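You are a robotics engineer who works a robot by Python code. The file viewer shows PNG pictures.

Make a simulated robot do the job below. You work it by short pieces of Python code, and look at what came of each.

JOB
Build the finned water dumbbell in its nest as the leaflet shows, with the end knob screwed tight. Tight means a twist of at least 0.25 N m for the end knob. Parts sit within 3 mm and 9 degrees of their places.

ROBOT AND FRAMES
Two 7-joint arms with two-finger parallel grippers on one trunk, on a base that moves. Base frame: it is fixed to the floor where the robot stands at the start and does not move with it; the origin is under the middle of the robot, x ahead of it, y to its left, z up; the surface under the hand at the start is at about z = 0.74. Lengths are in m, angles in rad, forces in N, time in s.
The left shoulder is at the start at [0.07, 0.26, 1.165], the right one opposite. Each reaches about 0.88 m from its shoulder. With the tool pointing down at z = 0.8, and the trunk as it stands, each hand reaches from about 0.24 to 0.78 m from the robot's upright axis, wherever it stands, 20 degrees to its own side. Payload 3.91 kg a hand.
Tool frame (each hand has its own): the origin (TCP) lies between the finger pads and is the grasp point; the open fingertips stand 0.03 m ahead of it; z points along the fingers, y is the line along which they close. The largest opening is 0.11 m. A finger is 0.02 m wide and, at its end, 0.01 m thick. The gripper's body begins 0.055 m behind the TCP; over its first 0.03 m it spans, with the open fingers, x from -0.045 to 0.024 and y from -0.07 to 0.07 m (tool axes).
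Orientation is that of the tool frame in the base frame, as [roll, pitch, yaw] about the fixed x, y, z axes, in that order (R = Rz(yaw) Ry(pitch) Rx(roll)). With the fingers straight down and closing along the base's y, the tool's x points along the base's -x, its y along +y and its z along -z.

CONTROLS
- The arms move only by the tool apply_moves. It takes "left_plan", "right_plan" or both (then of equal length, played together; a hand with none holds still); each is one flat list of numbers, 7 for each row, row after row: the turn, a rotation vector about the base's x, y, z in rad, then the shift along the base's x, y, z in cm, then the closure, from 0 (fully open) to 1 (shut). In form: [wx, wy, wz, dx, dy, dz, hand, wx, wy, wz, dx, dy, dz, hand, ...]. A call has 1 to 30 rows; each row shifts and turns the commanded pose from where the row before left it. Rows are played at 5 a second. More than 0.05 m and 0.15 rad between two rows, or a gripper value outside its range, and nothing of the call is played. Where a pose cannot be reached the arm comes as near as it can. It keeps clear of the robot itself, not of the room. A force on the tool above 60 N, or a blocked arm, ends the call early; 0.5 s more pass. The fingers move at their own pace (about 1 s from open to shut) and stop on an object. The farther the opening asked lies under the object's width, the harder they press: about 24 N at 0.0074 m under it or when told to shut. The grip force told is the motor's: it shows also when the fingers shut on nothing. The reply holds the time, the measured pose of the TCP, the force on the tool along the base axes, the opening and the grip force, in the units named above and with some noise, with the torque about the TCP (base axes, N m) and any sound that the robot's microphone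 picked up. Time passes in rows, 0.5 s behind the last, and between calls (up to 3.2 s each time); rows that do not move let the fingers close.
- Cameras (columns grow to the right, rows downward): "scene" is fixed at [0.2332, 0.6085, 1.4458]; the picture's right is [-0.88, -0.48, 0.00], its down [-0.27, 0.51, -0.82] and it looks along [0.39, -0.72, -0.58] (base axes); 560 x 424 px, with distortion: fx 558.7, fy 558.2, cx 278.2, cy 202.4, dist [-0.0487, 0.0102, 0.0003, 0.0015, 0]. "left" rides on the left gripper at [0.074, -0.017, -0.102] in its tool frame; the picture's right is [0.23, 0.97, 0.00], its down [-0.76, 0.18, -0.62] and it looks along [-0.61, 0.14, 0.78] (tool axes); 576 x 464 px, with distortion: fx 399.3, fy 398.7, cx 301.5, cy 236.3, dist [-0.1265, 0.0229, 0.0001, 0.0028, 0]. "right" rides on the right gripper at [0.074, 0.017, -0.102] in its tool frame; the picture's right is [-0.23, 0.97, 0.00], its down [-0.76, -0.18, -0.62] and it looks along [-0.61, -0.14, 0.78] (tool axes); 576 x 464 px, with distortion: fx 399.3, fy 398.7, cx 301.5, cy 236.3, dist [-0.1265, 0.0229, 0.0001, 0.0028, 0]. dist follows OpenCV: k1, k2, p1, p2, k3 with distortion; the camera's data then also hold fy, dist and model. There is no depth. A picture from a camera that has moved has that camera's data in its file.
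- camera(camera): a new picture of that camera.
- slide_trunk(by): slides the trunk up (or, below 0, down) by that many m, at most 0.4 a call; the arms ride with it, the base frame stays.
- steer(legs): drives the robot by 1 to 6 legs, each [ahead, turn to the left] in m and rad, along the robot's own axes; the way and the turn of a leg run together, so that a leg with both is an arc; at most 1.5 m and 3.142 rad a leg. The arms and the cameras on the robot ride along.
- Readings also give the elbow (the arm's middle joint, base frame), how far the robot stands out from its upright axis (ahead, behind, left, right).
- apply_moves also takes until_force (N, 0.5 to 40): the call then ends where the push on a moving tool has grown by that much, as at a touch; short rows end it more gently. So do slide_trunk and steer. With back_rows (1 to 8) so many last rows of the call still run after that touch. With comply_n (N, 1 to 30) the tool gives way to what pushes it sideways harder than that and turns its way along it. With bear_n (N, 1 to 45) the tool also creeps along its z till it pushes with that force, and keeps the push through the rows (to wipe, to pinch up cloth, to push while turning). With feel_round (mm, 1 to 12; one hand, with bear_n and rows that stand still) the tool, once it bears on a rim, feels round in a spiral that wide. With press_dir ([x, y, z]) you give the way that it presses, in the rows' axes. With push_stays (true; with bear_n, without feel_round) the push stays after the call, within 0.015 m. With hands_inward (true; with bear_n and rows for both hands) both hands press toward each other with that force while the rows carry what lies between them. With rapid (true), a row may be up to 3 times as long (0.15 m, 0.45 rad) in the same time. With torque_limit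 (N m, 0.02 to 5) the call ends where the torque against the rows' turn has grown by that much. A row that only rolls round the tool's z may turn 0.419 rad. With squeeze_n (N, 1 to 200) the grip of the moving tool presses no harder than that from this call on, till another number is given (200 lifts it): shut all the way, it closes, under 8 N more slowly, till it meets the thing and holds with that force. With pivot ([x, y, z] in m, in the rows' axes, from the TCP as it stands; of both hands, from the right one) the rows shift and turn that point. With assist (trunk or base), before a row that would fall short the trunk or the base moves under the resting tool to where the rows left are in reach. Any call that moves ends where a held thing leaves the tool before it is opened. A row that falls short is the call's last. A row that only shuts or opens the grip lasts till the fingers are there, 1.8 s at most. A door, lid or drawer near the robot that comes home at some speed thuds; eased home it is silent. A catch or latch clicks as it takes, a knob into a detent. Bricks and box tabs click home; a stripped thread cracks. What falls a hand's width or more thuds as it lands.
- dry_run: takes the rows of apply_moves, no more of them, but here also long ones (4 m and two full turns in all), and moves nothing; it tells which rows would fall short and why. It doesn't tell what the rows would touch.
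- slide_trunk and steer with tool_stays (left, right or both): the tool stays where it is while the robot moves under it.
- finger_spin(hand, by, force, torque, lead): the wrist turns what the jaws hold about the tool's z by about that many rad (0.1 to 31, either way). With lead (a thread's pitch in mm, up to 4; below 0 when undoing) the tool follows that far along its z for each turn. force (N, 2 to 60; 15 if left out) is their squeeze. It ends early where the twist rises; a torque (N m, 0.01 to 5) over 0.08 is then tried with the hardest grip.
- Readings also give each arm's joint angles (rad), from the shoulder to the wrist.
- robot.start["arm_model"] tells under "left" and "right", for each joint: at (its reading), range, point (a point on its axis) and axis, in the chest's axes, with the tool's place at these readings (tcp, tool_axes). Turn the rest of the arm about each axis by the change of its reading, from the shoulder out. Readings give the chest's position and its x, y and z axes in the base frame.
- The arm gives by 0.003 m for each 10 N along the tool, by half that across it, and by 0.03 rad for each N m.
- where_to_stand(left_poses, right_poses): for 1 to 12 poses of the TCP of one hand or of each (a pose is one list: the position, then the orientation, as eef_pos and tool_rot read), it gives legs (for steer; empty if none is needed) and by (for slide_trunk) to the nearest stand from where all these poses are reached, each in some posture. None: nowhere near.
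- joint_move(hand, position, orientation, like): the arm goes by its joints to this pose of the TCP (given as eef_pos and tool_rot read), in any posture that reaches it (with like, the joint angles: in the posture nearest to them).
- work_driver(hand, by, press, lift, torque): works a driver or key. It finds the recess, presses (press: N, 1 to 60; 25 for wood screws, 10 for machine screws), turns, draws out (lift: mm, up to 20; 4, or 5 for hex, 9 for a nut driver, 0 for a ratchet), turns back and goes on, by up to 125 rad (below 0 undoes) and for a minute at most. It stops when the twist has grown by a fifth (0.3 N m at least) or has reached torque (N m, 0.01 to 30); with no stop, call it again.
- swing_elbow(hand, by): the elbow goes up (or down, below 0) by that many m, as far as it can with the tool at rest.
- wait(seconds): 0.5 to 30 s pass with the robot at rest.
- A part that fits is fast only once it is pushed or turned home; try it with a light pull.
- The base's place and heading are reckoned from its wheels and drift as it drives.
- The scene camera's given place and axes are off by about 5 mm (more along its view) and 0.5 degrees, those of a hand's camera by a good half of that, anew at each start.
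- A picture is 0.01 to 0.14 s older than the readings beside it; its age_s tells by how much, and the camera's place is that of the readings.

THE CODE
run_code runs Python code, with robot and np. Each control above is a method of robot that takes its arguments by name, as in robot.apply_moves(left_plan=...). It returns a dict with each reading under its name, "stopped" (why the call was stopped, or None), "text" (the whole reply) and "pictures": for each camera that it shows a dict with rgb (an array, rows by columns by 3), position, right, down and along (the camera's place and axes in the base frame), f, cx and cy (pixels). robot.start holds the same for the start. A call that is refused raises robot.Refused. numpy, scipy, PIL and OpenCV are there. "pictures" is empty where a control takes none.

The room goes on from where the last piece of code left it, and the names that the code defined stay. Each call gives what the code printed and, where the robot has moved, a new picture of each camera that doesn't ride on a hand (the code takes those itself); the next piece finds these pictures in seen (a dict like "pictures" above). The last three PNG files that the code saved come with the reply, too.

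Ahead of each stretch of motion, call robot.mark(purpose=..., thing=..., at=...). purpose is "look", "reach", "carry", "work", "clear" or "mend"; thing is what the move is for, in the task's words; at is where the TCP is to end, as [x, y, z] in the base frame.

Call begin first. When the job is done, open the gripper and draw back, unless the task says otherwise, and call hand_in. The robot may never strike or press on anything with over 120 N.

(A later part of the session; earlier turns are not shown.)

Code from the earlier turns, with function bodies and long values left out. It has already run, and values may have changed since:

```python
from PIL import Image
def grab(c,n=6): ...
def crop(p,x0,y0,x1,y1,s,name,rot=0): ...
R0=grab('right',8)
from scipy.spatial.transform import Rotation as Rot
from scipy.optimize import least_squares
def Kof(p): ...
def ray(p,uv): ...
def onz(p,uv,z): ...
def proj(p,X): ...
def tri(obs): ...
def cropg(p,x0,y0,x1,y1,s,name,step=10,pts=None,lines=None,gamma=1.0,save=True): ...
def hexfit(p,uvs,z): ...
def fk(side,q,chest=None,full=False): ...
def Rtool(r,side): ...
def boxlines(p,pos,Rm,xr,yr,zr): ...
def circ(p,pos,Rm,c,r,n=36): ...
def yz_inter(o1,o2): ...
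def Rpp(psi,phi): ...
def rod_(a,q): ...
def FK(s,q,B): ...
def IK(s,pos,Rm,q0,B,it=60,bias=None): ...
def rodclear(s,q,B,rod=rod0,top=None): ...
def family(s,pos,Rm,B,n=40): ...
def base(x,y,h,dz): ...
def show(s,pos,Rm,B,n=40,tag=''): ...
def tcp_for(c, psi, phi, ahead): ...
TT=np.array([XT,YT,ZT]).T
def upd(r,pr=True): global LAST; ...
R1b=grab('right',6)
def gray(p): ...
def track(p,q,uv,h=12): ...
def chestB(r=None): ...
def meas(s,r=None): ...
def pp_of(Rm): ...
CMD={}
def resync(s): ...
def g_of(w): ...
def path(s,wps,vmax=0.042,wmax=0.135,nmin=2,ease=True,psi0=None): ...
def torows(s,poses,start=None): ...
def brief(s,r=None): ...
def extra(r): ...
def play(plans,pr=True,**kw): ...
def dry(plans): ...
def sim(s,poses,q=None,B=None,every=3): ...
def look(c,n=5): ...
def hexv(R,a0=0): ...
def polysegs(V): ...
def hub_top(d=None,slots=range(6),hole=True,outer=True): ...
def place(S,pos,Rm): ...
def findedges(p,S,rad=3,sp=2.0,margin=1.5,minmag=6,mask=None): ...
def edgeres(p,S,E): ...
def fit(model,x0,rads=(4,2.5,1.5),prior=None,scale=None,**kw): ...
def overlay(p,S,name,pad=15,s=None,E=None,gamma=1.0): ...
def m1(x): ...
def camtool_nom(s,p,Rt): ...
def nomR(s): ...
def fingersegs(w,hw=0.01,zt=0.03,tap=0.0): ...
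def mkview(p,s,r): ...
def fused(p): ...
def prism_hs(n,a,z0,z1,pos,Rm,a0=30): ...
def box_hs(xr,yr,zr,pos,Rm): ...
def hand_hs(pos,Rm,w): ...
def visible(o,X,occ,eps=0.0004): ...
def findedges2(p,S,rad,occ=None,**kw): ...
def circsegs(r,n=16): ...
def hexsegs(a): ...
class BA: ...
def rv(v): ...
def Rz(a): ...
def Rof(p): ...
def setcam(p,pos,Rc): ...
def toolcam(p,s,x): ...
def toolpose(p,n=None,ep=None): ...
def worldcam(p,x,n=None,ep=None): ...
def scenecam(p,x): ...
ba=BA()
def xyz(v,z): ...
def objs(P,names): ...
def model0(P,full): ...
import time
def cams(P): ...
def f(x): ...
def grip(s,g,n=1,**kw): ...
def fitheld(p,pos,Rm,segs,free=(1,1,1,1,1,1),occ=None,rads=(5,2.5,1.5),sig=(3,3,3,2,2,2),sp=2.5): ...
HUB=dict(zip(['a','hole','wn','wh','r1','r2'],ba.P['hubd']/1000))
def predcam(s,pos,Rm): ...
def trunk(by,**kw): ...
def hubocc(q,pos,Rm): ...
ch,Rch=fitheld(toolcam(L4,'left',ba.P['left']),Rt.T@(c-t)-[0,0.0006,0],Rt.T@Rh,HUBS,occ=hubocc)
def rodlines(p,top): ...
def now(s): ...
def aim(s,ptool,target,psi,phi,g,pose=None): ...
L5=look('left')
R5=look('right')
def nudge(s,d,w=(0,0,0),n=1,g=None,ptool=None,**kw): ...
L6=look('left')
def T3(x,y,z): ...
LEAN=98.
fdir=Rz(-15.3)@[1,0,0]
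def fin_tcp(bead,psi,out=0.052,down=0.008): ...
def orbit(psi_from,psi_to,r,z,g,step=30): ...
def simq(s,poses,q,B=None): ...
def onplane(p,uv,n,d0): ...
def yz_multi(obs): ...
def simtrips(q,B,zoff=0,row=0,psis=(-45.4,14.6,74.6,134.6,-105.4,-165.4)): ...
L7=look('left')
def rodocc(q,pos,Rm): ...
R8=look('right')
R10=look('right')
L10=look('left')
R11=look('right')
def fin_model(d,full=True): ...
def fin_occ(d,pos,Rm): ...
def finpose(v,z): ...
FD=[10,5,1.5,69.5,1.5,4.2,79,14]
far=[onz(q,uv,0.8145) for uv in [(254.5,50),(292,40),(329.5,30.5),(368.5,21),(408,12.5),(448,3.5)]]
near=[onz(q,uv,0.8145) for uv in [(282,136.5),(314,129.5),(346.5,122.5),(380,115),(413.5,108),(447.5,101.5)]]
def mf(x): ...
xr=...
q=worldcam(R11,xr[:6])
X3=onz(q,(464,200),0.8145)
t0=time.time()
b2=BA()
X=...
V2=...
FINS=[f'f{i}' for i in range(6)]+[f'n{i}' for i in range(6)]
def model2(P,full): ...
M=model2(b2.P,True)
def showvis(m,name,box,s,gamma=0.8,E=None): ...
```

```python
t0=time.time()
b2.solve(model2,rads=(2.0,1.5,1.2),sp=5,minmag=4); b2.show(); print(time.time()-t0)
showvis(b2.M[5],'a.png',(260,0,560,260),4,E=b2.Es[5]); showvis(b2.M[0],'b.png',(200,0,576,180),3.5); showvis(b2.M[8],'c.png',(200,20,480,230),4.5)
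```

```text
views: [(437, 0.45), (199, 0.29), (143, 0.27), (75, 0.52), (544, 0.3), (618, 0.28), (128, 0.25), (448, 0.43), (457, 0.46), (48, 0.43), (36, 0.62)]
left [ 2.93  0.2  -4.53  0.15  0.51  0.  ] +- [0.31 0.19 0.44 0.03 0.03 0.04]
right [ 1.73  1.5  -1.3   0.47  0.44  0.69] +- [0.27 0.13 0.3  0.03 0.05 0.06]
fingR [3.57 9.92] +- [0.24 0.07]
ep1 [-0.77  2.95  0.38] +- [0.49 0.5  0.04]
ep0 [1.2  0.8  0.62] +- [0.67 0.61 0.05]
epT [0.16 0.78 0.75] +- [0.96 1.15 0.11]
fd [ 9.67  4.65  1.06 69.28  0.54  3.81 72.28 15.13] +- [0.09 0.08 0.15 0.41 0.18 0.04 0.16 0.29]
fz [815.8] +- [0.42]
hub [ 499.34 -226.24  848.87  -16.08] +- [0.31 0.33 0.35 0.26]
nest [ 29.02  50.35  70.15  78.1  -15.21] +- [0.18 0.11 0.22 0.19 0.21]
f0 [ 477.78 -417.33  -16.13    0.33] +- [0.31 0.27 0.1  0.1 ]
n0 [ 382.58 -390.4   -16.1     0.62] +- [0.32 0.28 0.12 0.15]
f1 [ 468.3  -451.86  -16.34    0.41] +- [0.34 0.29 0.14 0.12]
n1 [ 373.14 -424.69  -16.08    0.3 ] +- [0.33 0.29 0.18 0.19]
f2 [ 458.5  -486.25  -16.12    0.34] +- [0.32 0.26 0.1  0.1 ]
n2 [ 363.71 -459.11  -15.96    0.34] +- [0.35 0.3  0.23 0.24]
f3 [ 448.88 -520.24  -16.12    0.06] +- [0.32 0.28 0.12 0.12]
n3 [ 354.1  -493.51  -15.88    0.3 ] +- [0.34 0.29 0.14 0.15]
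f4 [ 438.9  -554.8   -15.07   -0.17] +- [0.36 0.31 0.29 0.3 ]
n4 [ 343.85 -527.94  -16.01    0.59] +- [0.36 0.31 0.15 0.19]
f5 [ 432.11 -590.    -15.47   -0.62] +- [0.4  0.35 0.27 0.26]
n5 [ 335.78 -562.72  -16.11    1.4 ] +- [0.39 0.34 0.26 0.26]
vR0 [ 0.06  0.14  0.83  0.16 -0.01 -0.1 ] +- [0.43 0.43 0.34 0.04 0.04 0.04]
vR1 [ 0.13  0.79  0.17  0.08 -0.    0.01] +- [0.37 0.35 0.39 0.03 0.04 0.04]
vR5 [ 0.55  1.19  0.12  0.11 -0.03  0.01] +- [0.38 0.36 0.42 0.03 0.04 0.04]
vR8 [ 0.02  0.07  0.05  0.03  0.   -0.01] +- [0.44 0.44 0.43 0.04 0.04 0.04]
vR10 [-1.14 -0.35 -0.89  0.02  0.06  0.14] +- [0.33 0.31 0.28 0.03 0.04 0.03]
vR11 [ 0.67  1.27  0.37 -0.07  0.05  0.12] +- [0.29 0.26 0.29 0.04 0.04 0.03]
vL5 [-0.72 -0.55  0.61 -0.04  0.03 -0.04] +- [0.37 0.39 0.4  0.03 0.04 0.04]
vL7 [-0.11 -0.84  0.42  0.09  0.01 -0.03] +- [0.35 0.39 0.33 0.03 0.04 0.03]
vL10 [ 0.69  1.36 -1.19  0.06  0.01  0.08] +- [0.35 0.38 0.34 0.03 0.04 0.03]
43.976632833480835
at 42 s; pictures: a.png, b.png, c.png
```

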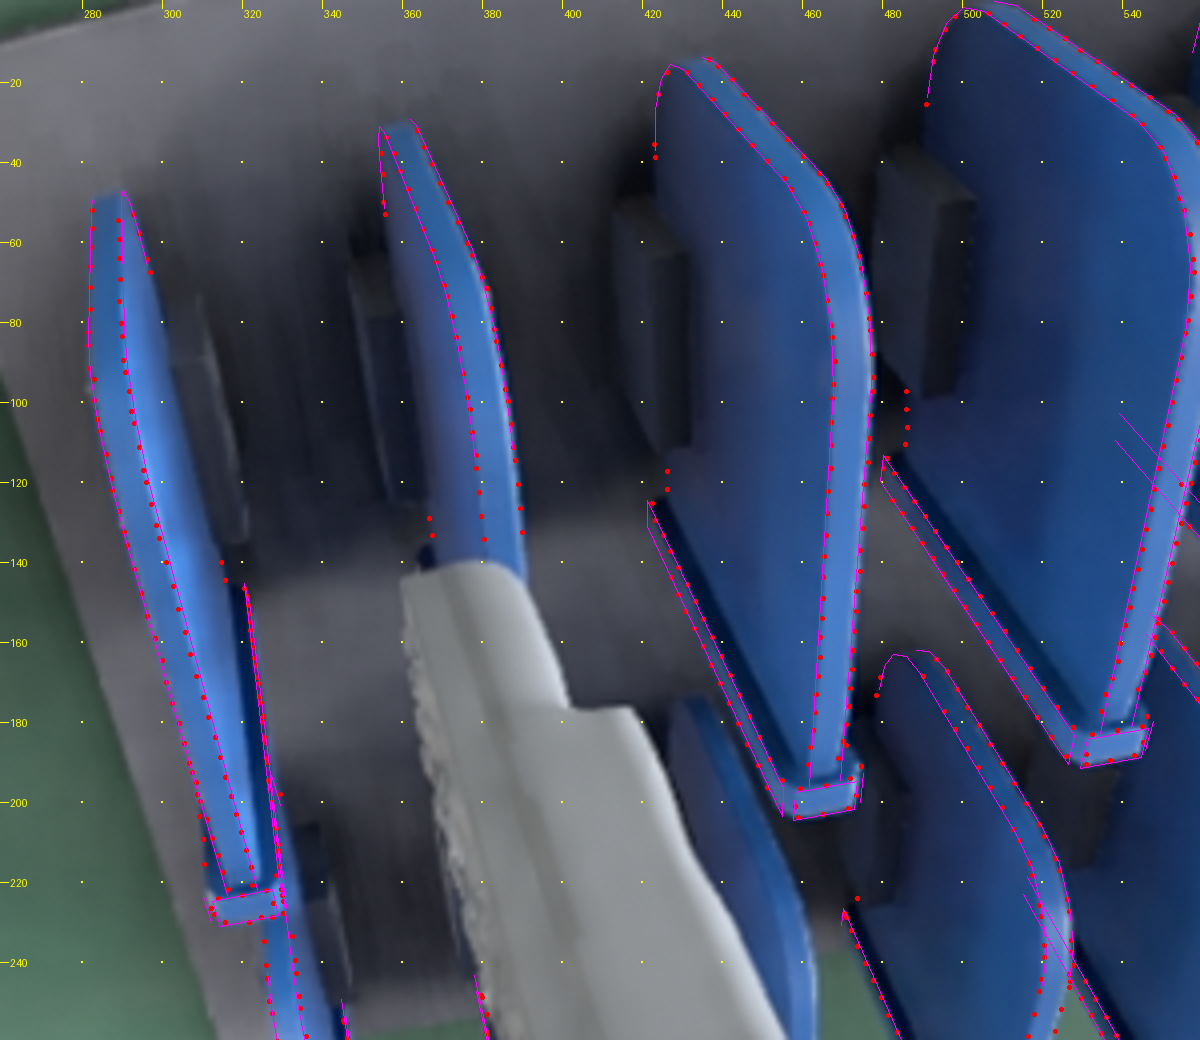

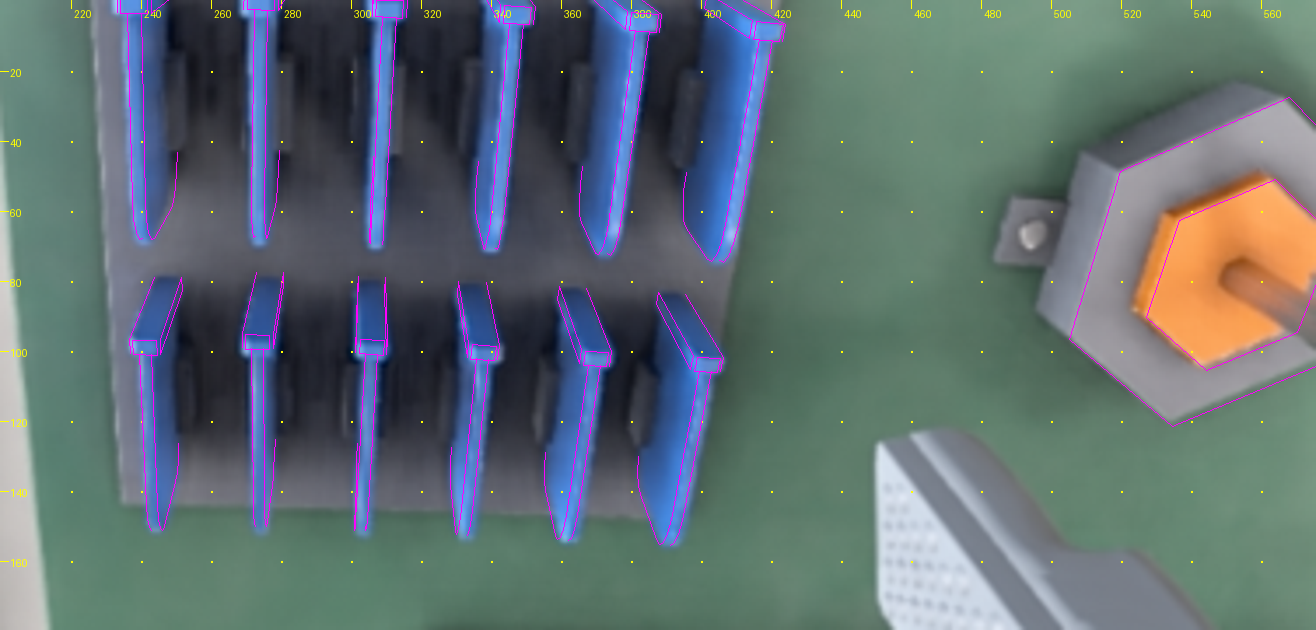

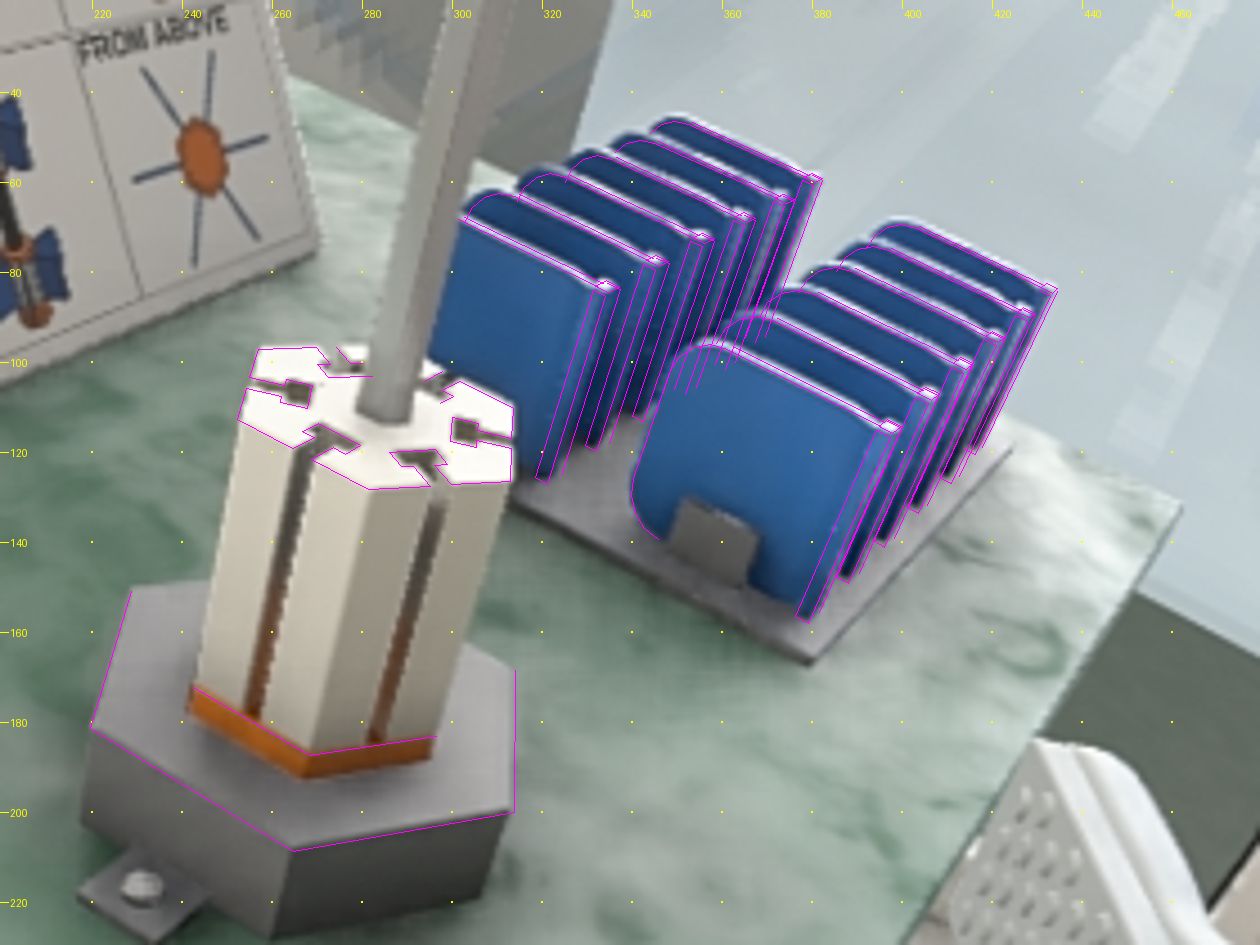

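```python
FDv=b2.P['fd'].copy()
for p,nm in ((R10,'a.png'),(R11,'b.png')):
    q=toolcam(p,'right',xr[:6]); S=fingersegs(p['w']+xr[6]/1000,xr[7]/1000)
    E=findedges(q,S,2,minmag=3)
    if p is R10:
        i1=cropg(q,100,170,200,320,6,None,lines=[[proj(q,a+(b-a)*t) for t in np.linspace(0,1,8)] for a,b in S],save=False); i2=cropg(q,440,110,540,260,6,None,lines=[[proj(q,a+(b-a)*t) for t in np.linspace(0,1,8)] for a,b in S],save=False)
    else:
        i1=cropg(q,180,160,280,310,6,None,lines=[[proj(q,a+(b-a)*t) for t in np.linspace(0,1,8)] for a,b in S],save=False); i2=cropg(q,340,130,440,280,6,None,lines=[[proj(q,a+(b-a)*t) for t in np.linspace(0,1,8)] for a,b in S],save=False)
    im=Image.new('RGB',(1200,900)); im.paste(i1,(0,0)); im.paste(i2,(600,0)); im.save(nm)
```

```text
at 42 s; pictures: a.png, b.png
```

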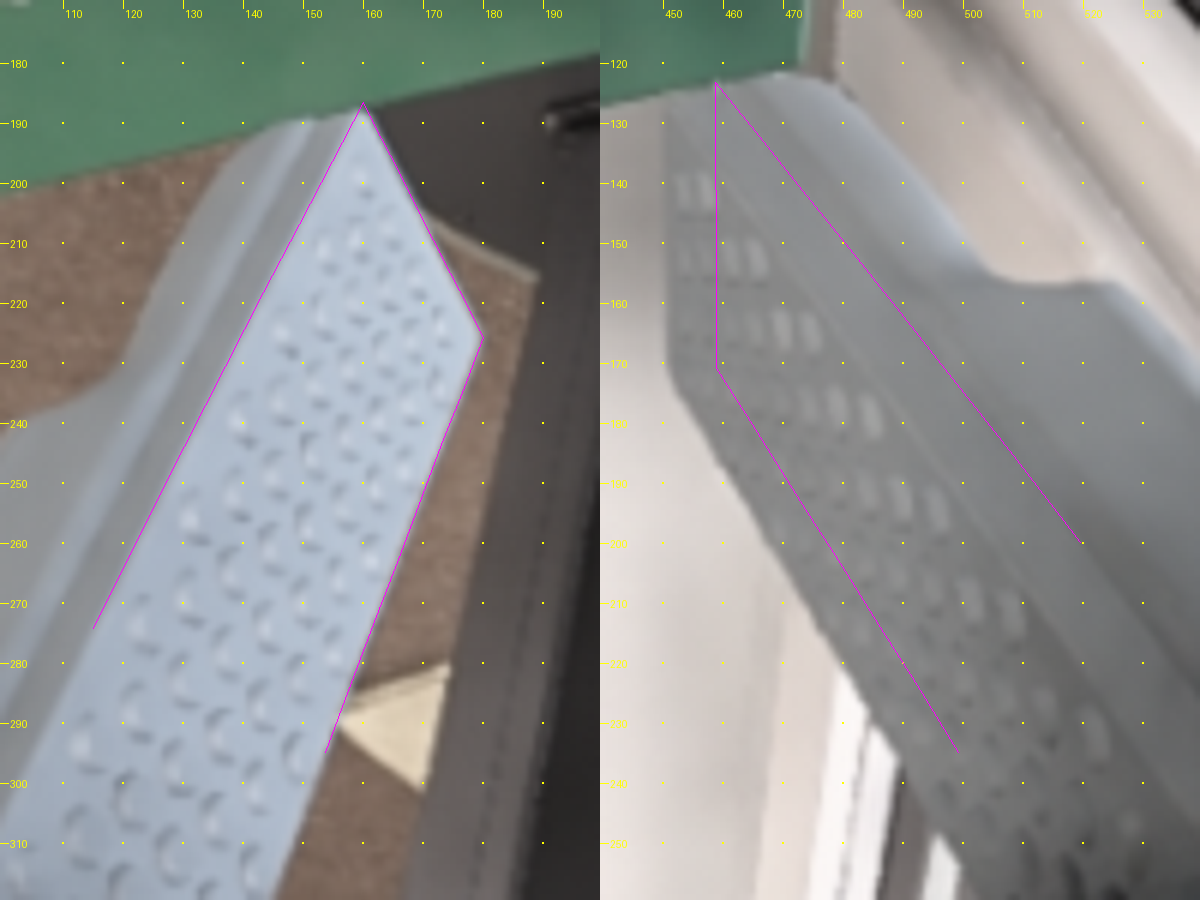

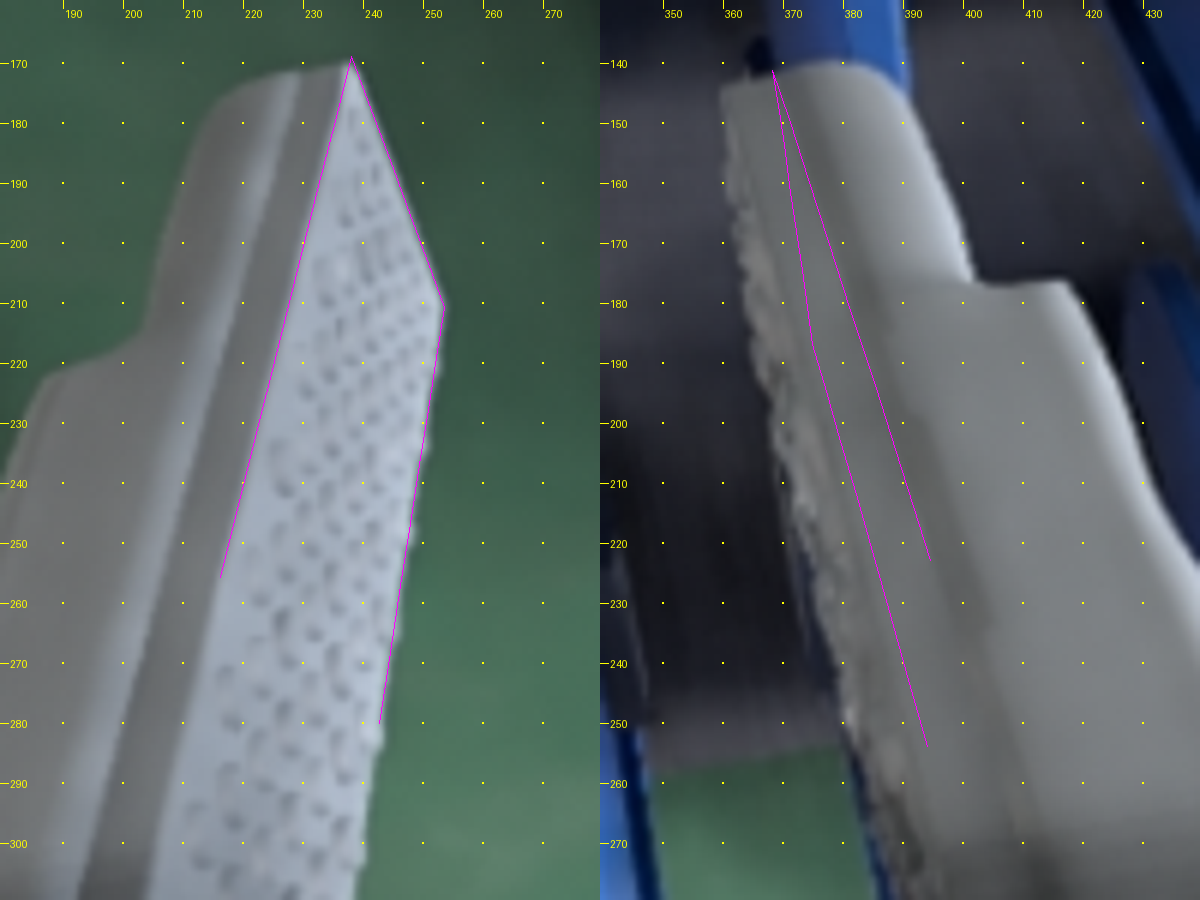

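```python
obsf=[(R10,-1,1,(160,188)),(R10,-1,-1,(179.7,225.5)),(R10,1,1,(450,125.5)),(R10,1,-1,(450.7,172.5)),(R11,-1,1,(238,170)),(R11,-1,-1,(253.3,210)),(R11,1,1,(359.5,144))]
def f(x): return np.concatenate([(proj(toolcam(p,'right',x[:6]),[sx*0.01,sy*(p['w']+x[6]/1000)/2,0.03])-uv)/0.5 for p,sy,sx,uv in obsf]+[x[:3]/3,x[3:6]/0.3])
o=least_squares(f,np.zeros(7)); print(o.x,o.fun)
def mf(x): return [(toolcam(p,'right',x[:6]),fingersegs(p['w']+x[6]/1000,x[7]/1000,0.03,0)[sel]) for p,sel in ((R0,slice(6)),(R1b,slice(6)),(R10,slice(6)),(R11,slice(3)))]
xr=fit(mf,np.r_[o.x,10],rads=(2.5,1.5),prior=lambda x:np.r_[x[:3]/3*0.3,x[3:6]/0.3*0.3,(x[6]-2.9)/1*0.3],minmag=3); print(xr,fit.last,fit.sd)
b2.add('right',xr[:6],[1,.5,1,.2,.2,.2]); b2.add('left',ba.P['left'],[.35,.2,.5,.05,.05,.05]); b2.add('fingR',xr[6:],[0.5,0.1],[2.9,10])
b2.add('ep1',[0,0,0],[1,1,.15]); b2.add('ep0',ba.P['ep'],[1.2,1.2,.15]); b2.add('epT',[0,0,0],[1.5,1.5,.3])
for k in V2: b2.add('v'+k,np.zeros(6),[.45,.45,.45,.04,.04,.04])
for k,(p,ep) in V2.items():
    if p['cam']=='right':
        q=worldcam(p,xr[:6],None,None if ep is None else b2.P[ep]); 
        if k=='R10': print(k,np.array([onz(q,uv,0.8145) for uv in [(254.5,50),(282,136.5),(447.5,101.5)]])@TT, onz(q,(160.8,82.8),0.7475))
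        if k=='R11': print(k,np.array([onz(q,uv,0.8145) for uv in [(321.5,226.5),(464,200)]])@TT, onz(q,(153.5,223.5),0.7475))
        if k=='R0': print(k,np.array([onz(q,uv,0.8145) for uv in [(402.5,103.5),(338,100.5),(418,8.5)]])@TT, onz(q,(494.3,66.5),0.7475))
        if k=='R1': print(k,np.array([onz(q,uv,0.8145) for uv in [(479.5,65)]])@TT, onz(q,(551.1,16.3),0.7475))
```

```text
[ 3.431   0.2795 -1.3999 -0.09   -0.2542  0.1312  2.1332] [ 0.1005 -1.7477  1.0301  1.0046 -0.3445  0.0021 -0.227   0.7267 -0.8419 -1.0185 -0.1001  2.413   0.458  -1.1682  1.1437  0.0932 -0.4666 -0.3001
 -0.8473  0.4372]
[ 1.8814 -0.4745 -1.8198 -0.3462  0.2373  0.122   1.7145  9.9419] (712, np.float64(0.1959808025600958)) [0.1163 0.0917 0.1331 0.0233 0.0491 0.0315 0.0821 0.0138]
R0 [[ 0.5683 -0.2797  0.8145]
 [ 0.568  -0.3523  0.8145]
 [ 0.4692 -0.2805  0.8145]] [ 0.4787 -0.2867  0.7475]
R1 [[ 0.5663 -0.2845  0.8145]] [ 0.4797 -0.2883  0.7475]
R10 [[ 0.5699 -0.2828  0.8145]
 [ 0.4715 -0.2826  0.8145]
 [ 0.4702 -0.4618  0.8145]] [ 0.4821 -0.289   0.7475]
R11 [[ 0.5694 -0.2823  0.8145]
 [ 0.5686 -0.3538  0.8145]] [ 0.4814 -0.2896  0.7475]
at 42 s; pictures: none, as the robot has not moved
```

```python
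t0=time.time()
V2={'R10':(R10,None),'R11':(R11,None)}
b2.add('fd',FDv,[.5,.5,.3,.5,.5,.3,2,2]); b2.add('fz',[814.5],[2]); b2.add('hub',[496.8,-228.3,848,-15.8],[1,1,.7,.5]); b2.add('nest',[29.0,50.2,70,77.8,-15.4],[.1,.1,.2,.3,0.3])
for i in range(6):
    X=T3(0.5673-0.0003*i,-0.2825-0.0358*i,0); b2.add(f'f{i}',[X[0]*1000,X[1]*1000,-15.6,0],[3,3,1,.5])
    X=T3(0.469-0.0003*i,-0.2826-0.0358*i,0); b2.add(f'n{i}',[X[0]*1000,X[1]*1000,-15.6,0],[3,3,1,.5])
def model3(P,full): return model2(P,full)[:2]+[(toolcam(p,'right',P['right']),fingersegs(p['w']+P['fingR'][0]/1000,P['fingR'][1]/1000)[sel],None) for p,sel in ((R0,slice(6)),(R11,slice(3)))]
ks=['right','fingR','fd','fz','hub','nest','vR10','vR11']+FINS
b2.solve(model3,keys=['hub','vR10','vR11']+FINS,rads=(2.0,),sp=4,minmag=4)
b2.solve(model3,keys=ks,rads=(1.5,1.2),sp=4,minmag=4,wt=0.7); b2.show(); print(time.time()-t0)
showvis(b2.M[1],'a.png',(260,0,560,260),4); showvis(b2.M[0],'b.png',(40,0,480,180),3)
```

```text
views: [(677, 0.32), (700, 0.28), (103, 0.37), (50, 0.15)]
views: [(661, 0.29), (783, 0.26), (98, 0.55), (49, 0.15)]
right [ 1.86  0.61 -1.64 -0.    0.23  0.35] +- [0.3  0.17 0.44 0.05 0.09 0.09]
fingR [1.71 9.95] +- [0.25 0.07]
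fd [ 9.66  4.7   1.01 69.21  0.33  3.81 72.82 15.83] +- [0.11 0.13 0.16 0.42 0.2  0.05 0.26 0.4 ]
fz [814.61] +- [0.63]
hub [ 497.74 -227.02  848.27  -16.09] +- [0.49 0.52 0.53 0.39]
nest [ 29.    50.17  69.96  77.77 -15.49] +- [0.09 0.09 0.18 0.23 0.26]
vR10 [-0.37 -0.    0.03  0.01  0.04  0.01] +- [0.37 0.35 0.37 0.04 0.04 0.03]
vR11 [ 0.41  0.44 -0.   -0.    0.    0.02] +- [0.33 0.28 0.34 0.04 0.04 0.03]
f0 [ 475.5  -418.59  -15.59   -0.02] +- [0.47 0.33 0.15 0.15]
f1 [ 465.85 -453.49  -15.95    0.05] +- [0.54 0.37 0.23 0.16]
f2 [ 456.24 -488.13  -15.99    0.23] +- [0.49 0.29 0.14 0.14]
f3 [ 446.61 -522.65  -16.      0.1 ] +- [0.52 0.32 0.17 0.17]
f4 [ 437.01 -557.27  -15.7     0.03] +- [0.61 0.39 0.57 0.38]
f5 [ 427.34 -592.17  -15.61   -0.  ] +- [0.7  0.53 1.   0.5 ]
n0 [ 380.32 -392.11  -15.92    0.27] +- [0.82 0.45 0.18 0.22]
n1 [ 370.26 -426.56  -15.76    0.1 ] +- [0.79 0.42 0.28 0.27]
n2 [ 360.32 -461.1   -16.06    0.35] +- [0.71 0.41 0.34 0.32]
n3 [ 350.72 -495.92  -15.8     0.12] +- [0.67 0.38 0.2  0.21]
n4 [ 340.93 -530.55  -15.82    0.14] +- [0.68 0.4  0.21 0.27]
n5 [ 331.28 -565.2   -15.78    0.15] +- [0.75 0.46 0.31 0.31]
14.615801334381104
at 42 s; pictures: a.png, b.png
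```

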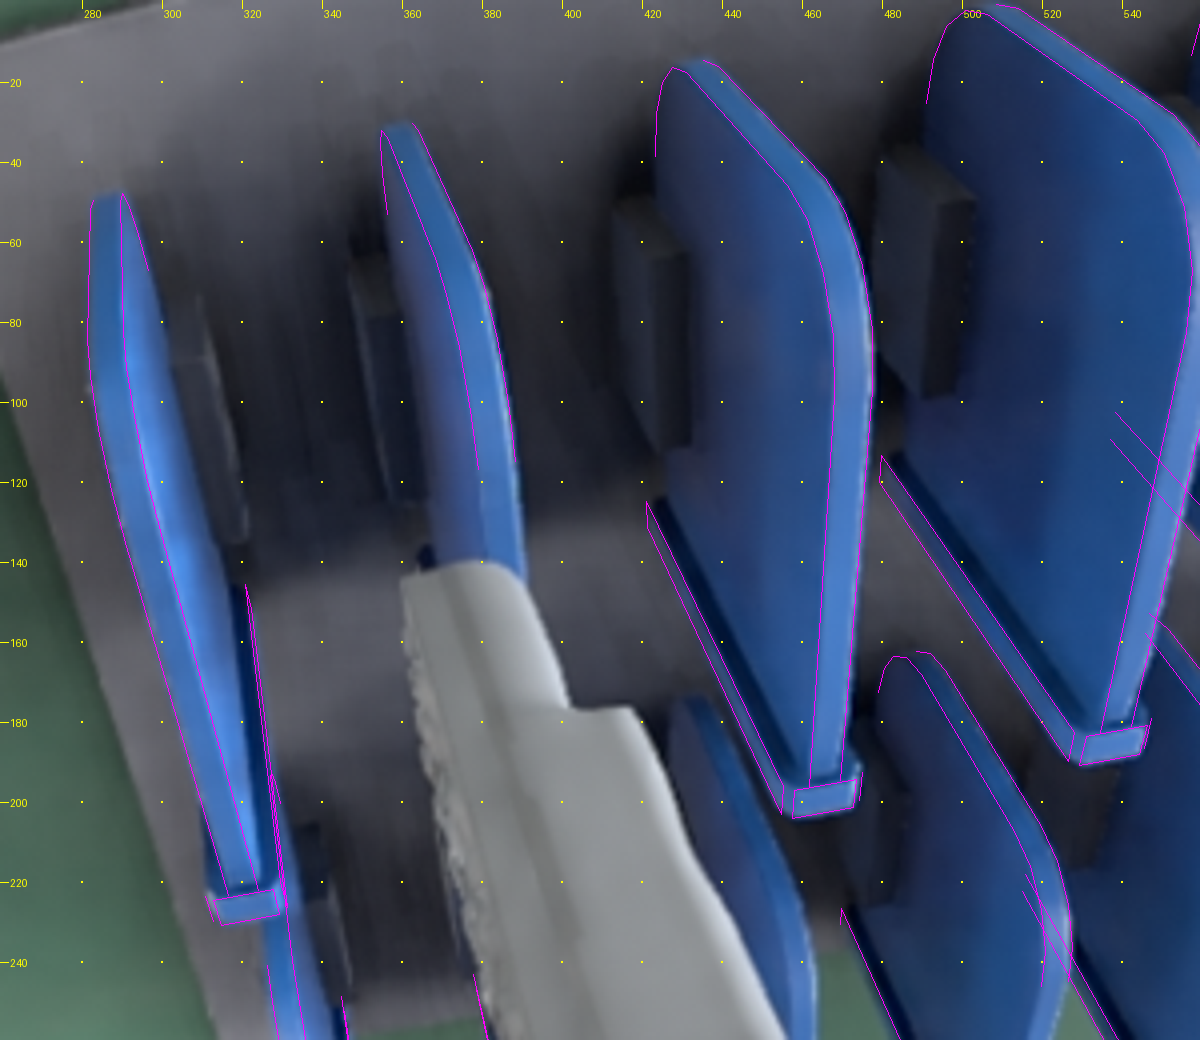

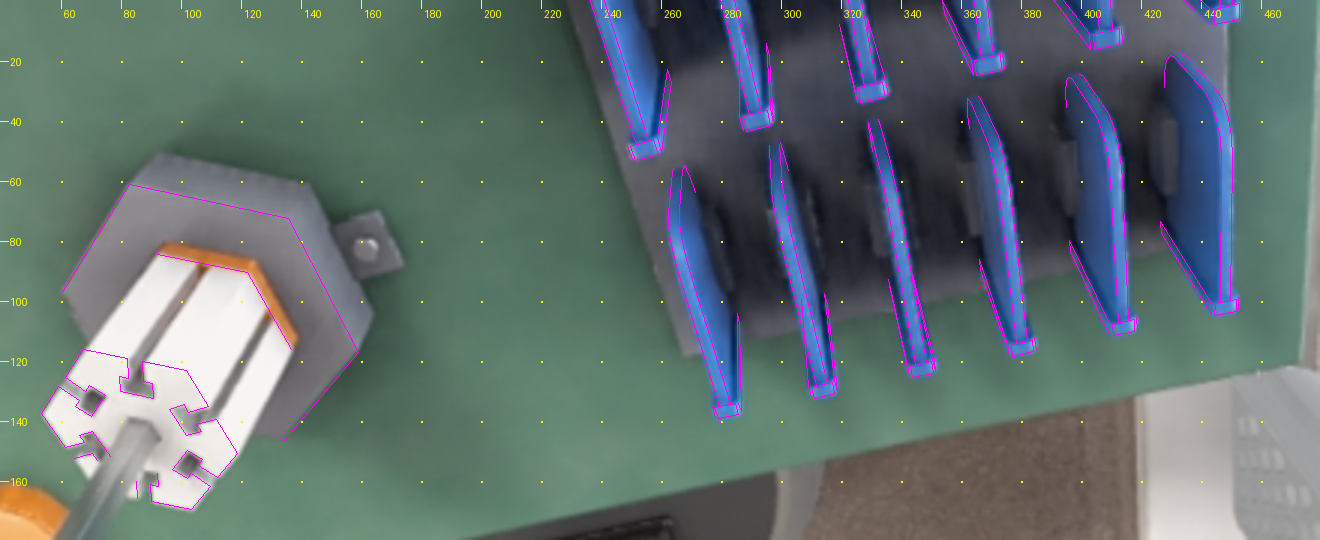

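```python
XR=b2.P['right'].copy(); XL=ba.P['left'].copy(); FD=b2.P['fd'].copy(); FM=fin_model(FD); FZ=0.8146; PSF=-15.7
FINP={k:np.r_[b2.P[k][:2]/1000,FZ] for k in FINS}
OUT=0.054; DOWN=0.008
def cmdoff(p):
    t,Rm=toolpose(p); return p['cmd'][0]-t, p['cmd'][1]@Rm.T
print(cmdoff(R11)[0],np.degrees(Rot.from_matrix(cmdoff(R11)[1]).as_rotvec()))
g=FINP['f0']+OUT*(Rz(PSF)@[1,0,0])-[0,0,DOWN]+cmdoff(R11)[0]-b2.P['vR11'][:3]/1000
P_=path('right',[(g+[0,0,0.045],PSF+0.15,LEAN,g_of(0.026)),(g,PSF+0.15,LEAN,g_of(0.026))],vmax=0.018)
r=play({'right':P_})
R12=look('right')
def fin_in_tool(p,pos0,R0_,free=(1,1,1,1,1,1),rads=(4,2,1.5),sig=(2,2,2,1,1,1),extra_occ=()):
    occ=lambda q,pos,Rm: fin_occ(FD,pos,Rm)+hand_hs(np.zeros(3),np.eye(3),q['w'])+[f(pos,Rm) for f in extra_occ]
    return fitheld(toolcam(p,'right',XR),pos0,R0_,FM,free=free,occ=occ,rads=rads,sig=sig)
cheek=lambda pos,Rm: box_hs((0.020,0.056),(-0.0075,0.0075),(-0.075,-0.049),pos,Rm)
RF0=Rpp(0,LEAN).T   # nominal fin axes in the tool frame
def finrep(pos,Rm): 
    print('fin: bead top',np.round(RF0.T@pos*1000,2),'bead bottom centre',np.round(RF0.T@(pos+Rm@[FD[1]/2000,0,-FD[3]/1000])*1000,2),'tilt',np.round(np.degrees(Rot.from_matrix(RF0.T@Rm).as_rotvec()),2))
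t,Rt=toolpose(R12); fp,fR=Rt.T@(FINP['f0']-t),Rt.T@Rz(PSF); finrep(fp,fR)
fp,fR=fin_in_tool(R12,fp,fR,extra_occ=[cheek]); finrep(fp,fR); print(fitheld.b.sd)
showvis(fitheld.b.M[0],'a.png',(200,0,450,330),3.5,E=fitheld.b.Es[0])
```

```text
[-0.0012  0.0011  0.0008] [0.0451 0.1038 0.168 ]
[right] t=43.9 pos [ 0.5284 -0.4325  0.8058] psi/phi -15.47 97.91 meas-cmd [ 2.6  0.1 -1.6] [-0.06 -0.08  0.08] fk-cmd [2.4 0.9 0. ]
    F [0.1, -0.6, -0.2] mean None T [-0.01, -0.02, 0.01] w 0.0254 0.1 q [1.241, 0.326, -2.206, 0.948, -0.883, 0.225, -0.803] elb_t [ 0.493 -0.347  1.229] chz 1.3674 | stopped: None
   >> right joints allow a turn about the tool's z of: [6.283, -2.443]
fin: bead top [-54.23  -0.46   7.91] bead bottom centre [-51.98  -0.5  -61.3 ] tilt [-0.02  0.08 -0.26]
views: [(217, 0.39)]
fin: bead top [-53.43  -0.95   7.08] bead bottom centre [-52.16  -0.75 -62.16] tilt [ 0.18  0.89 -0.31]
{'x': array([0.5725, 0.1048, 1.0031, 0.0895, 0.5828, 0.0712])}
at 44 s; pictures: scene, a.png
```

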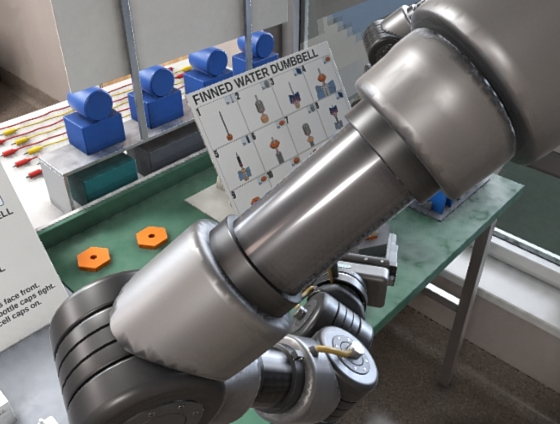

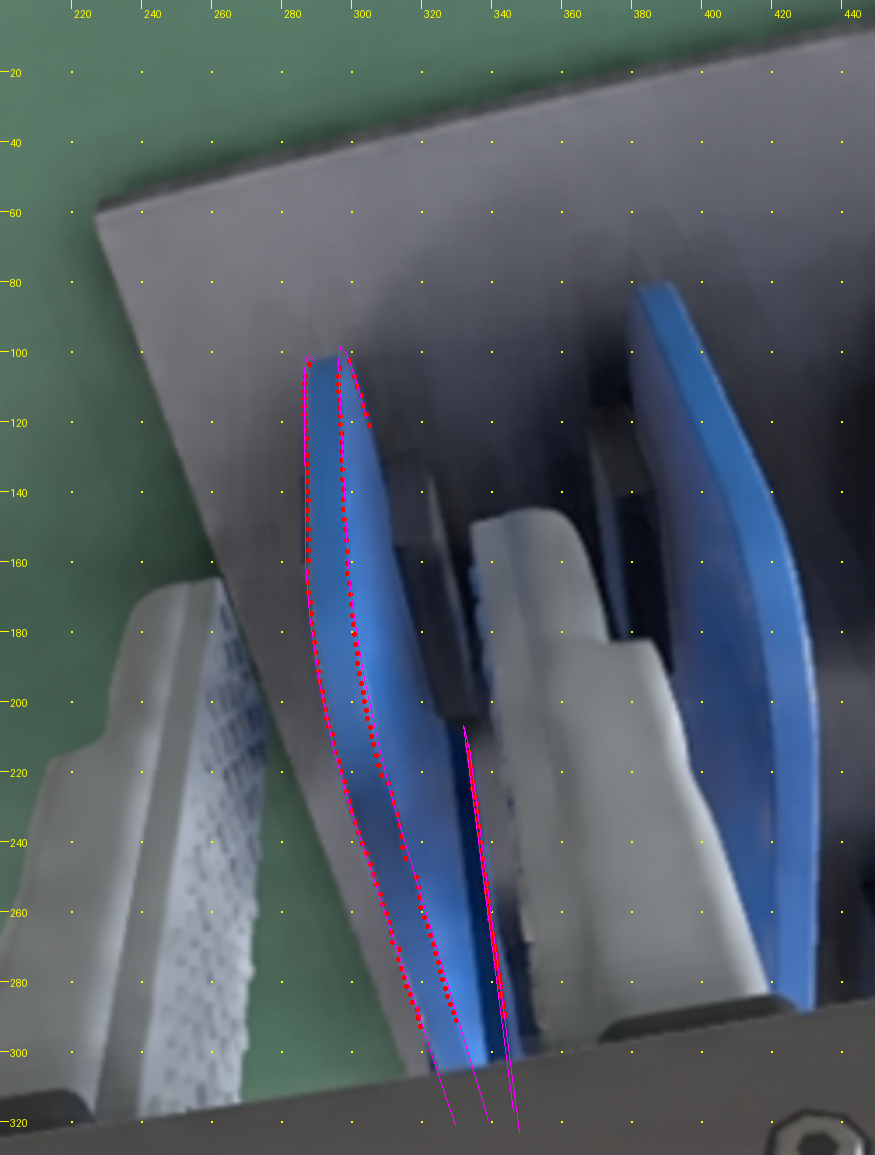

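```python
r=grip('right',1.0)
R13=look('right')
HUBC=np.array([0.4972,-0.2277,0.8482]); HUBA=-16.0
RB=0.01628; HB=FD[3]/1000
def slot_tcp(psi,dz,dr=0.0,dl=0.0,hub=None):
    hub=HUBC if hub is None else hub
    return hub+Rz(psi)@[RB+OUT+dr,dl,HB-DOWN+dz]
ps=HUBA-30
robot.mark(purpose='carry',thing='fin',at=[float(v) for v in slot_tcp(ps,-HB)])
p0=CMD['right'][0]
P_=path('right',[(p0+[0,0,0.03],PSF,LEAN,1),(p0+[0,0.005,0.09],PSF-8,LEAN,1),(slot_tcp(ps,0.012,0,-0.05),ps,LEAN,1)],vmax=0.03)
sim('right',P_)
r=play({'right':P_})
R14=look('right'); L14=look('left')
cropg(R14,0,0,576,330,2.4,'a.png',step=20,gamma=0.8); cropg(L14,150,0,450,230,4,'b.png',step=20,gamma=0.8);
```

```text
[right] t=44.6 pos [ 0.5283 -0.4329  0.8055] psi/phi -15.46 97.91 meas-cmd [ 2.5 -0.3 -1.9] [-0.11 -0.07  0.09] fk-cmd [ 2.4  0.2 -0.2]
    F [0.4, 0.0, -0.4] mean [0.31, -0.28, 0.12] T [-0.03, 0.0, -0.01] w 0.0035 23.5 q [1.241, 0.325, -2.208, 0.946, -0.883, 0.225, -0.803] elb_t [ 0.493 -0.347  1.229] chz 1.3674 | stopped: None
   >> right joints allow a turn about the tool's z of: [6.283, -2.443]
0 True [ 0.62  -0.282  0.822] [ 1.27  0.36 -2.19  1.02 -0.9   0.2  -0.78] elb [ 0.5  -0.36  1.24] j5 [ 0.65 -0.27  1.09] clr 0.148
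3 True [ 0.617 -0.272  0.903] [ 1.42  0.47 -2.08  1.3  -1.04  0.14 -0.52] elb [ 0.5 -0.4  1.3] j5 [ 0.65 -0.27  1.17] clr 0.162
6 True [ 0.584 -0.196  0.921] [ 1.39  0.44 -1.95  1.5  -1.11  0.01 -0.04] elb [ 0.5  -0.38  1.29] j5 [ 0.62 -0.21  1.19] clr 0.082
8 True [ 0.574 -0.17   0.921] [ 1.38  0.41 -1.93  1.54 -1.12 -0.02  0.09] elb [ 0.5  -0.37  1.29] j5 [ 0.61 -0.19  1.19] clr 0.056
[right] t=46.8 pos [ 0.5107 -0.3103  0.9224] psi/phi -45.84 98.42 meas-cmd [0.6 2.7 1. ] [0.33 0.27 0.16] fk-cmd [1.1 1.9 1.8]
    F [0.6, 0.4, -0.6] mean None T [0.01, 0.01, -0.01] w 0.0035 24.3 q [1.384, 0.407, -1.929, 1.538, -1.117, -0.014, 0.093] elb_t [ 0.504 -0.372  1.286] chz 1.3673 | stopped: None
   >> right joints allow a turn about the tool's z of: [2.967, -3.316]
at 47 s; pictures: scene, a.png, b.png
```

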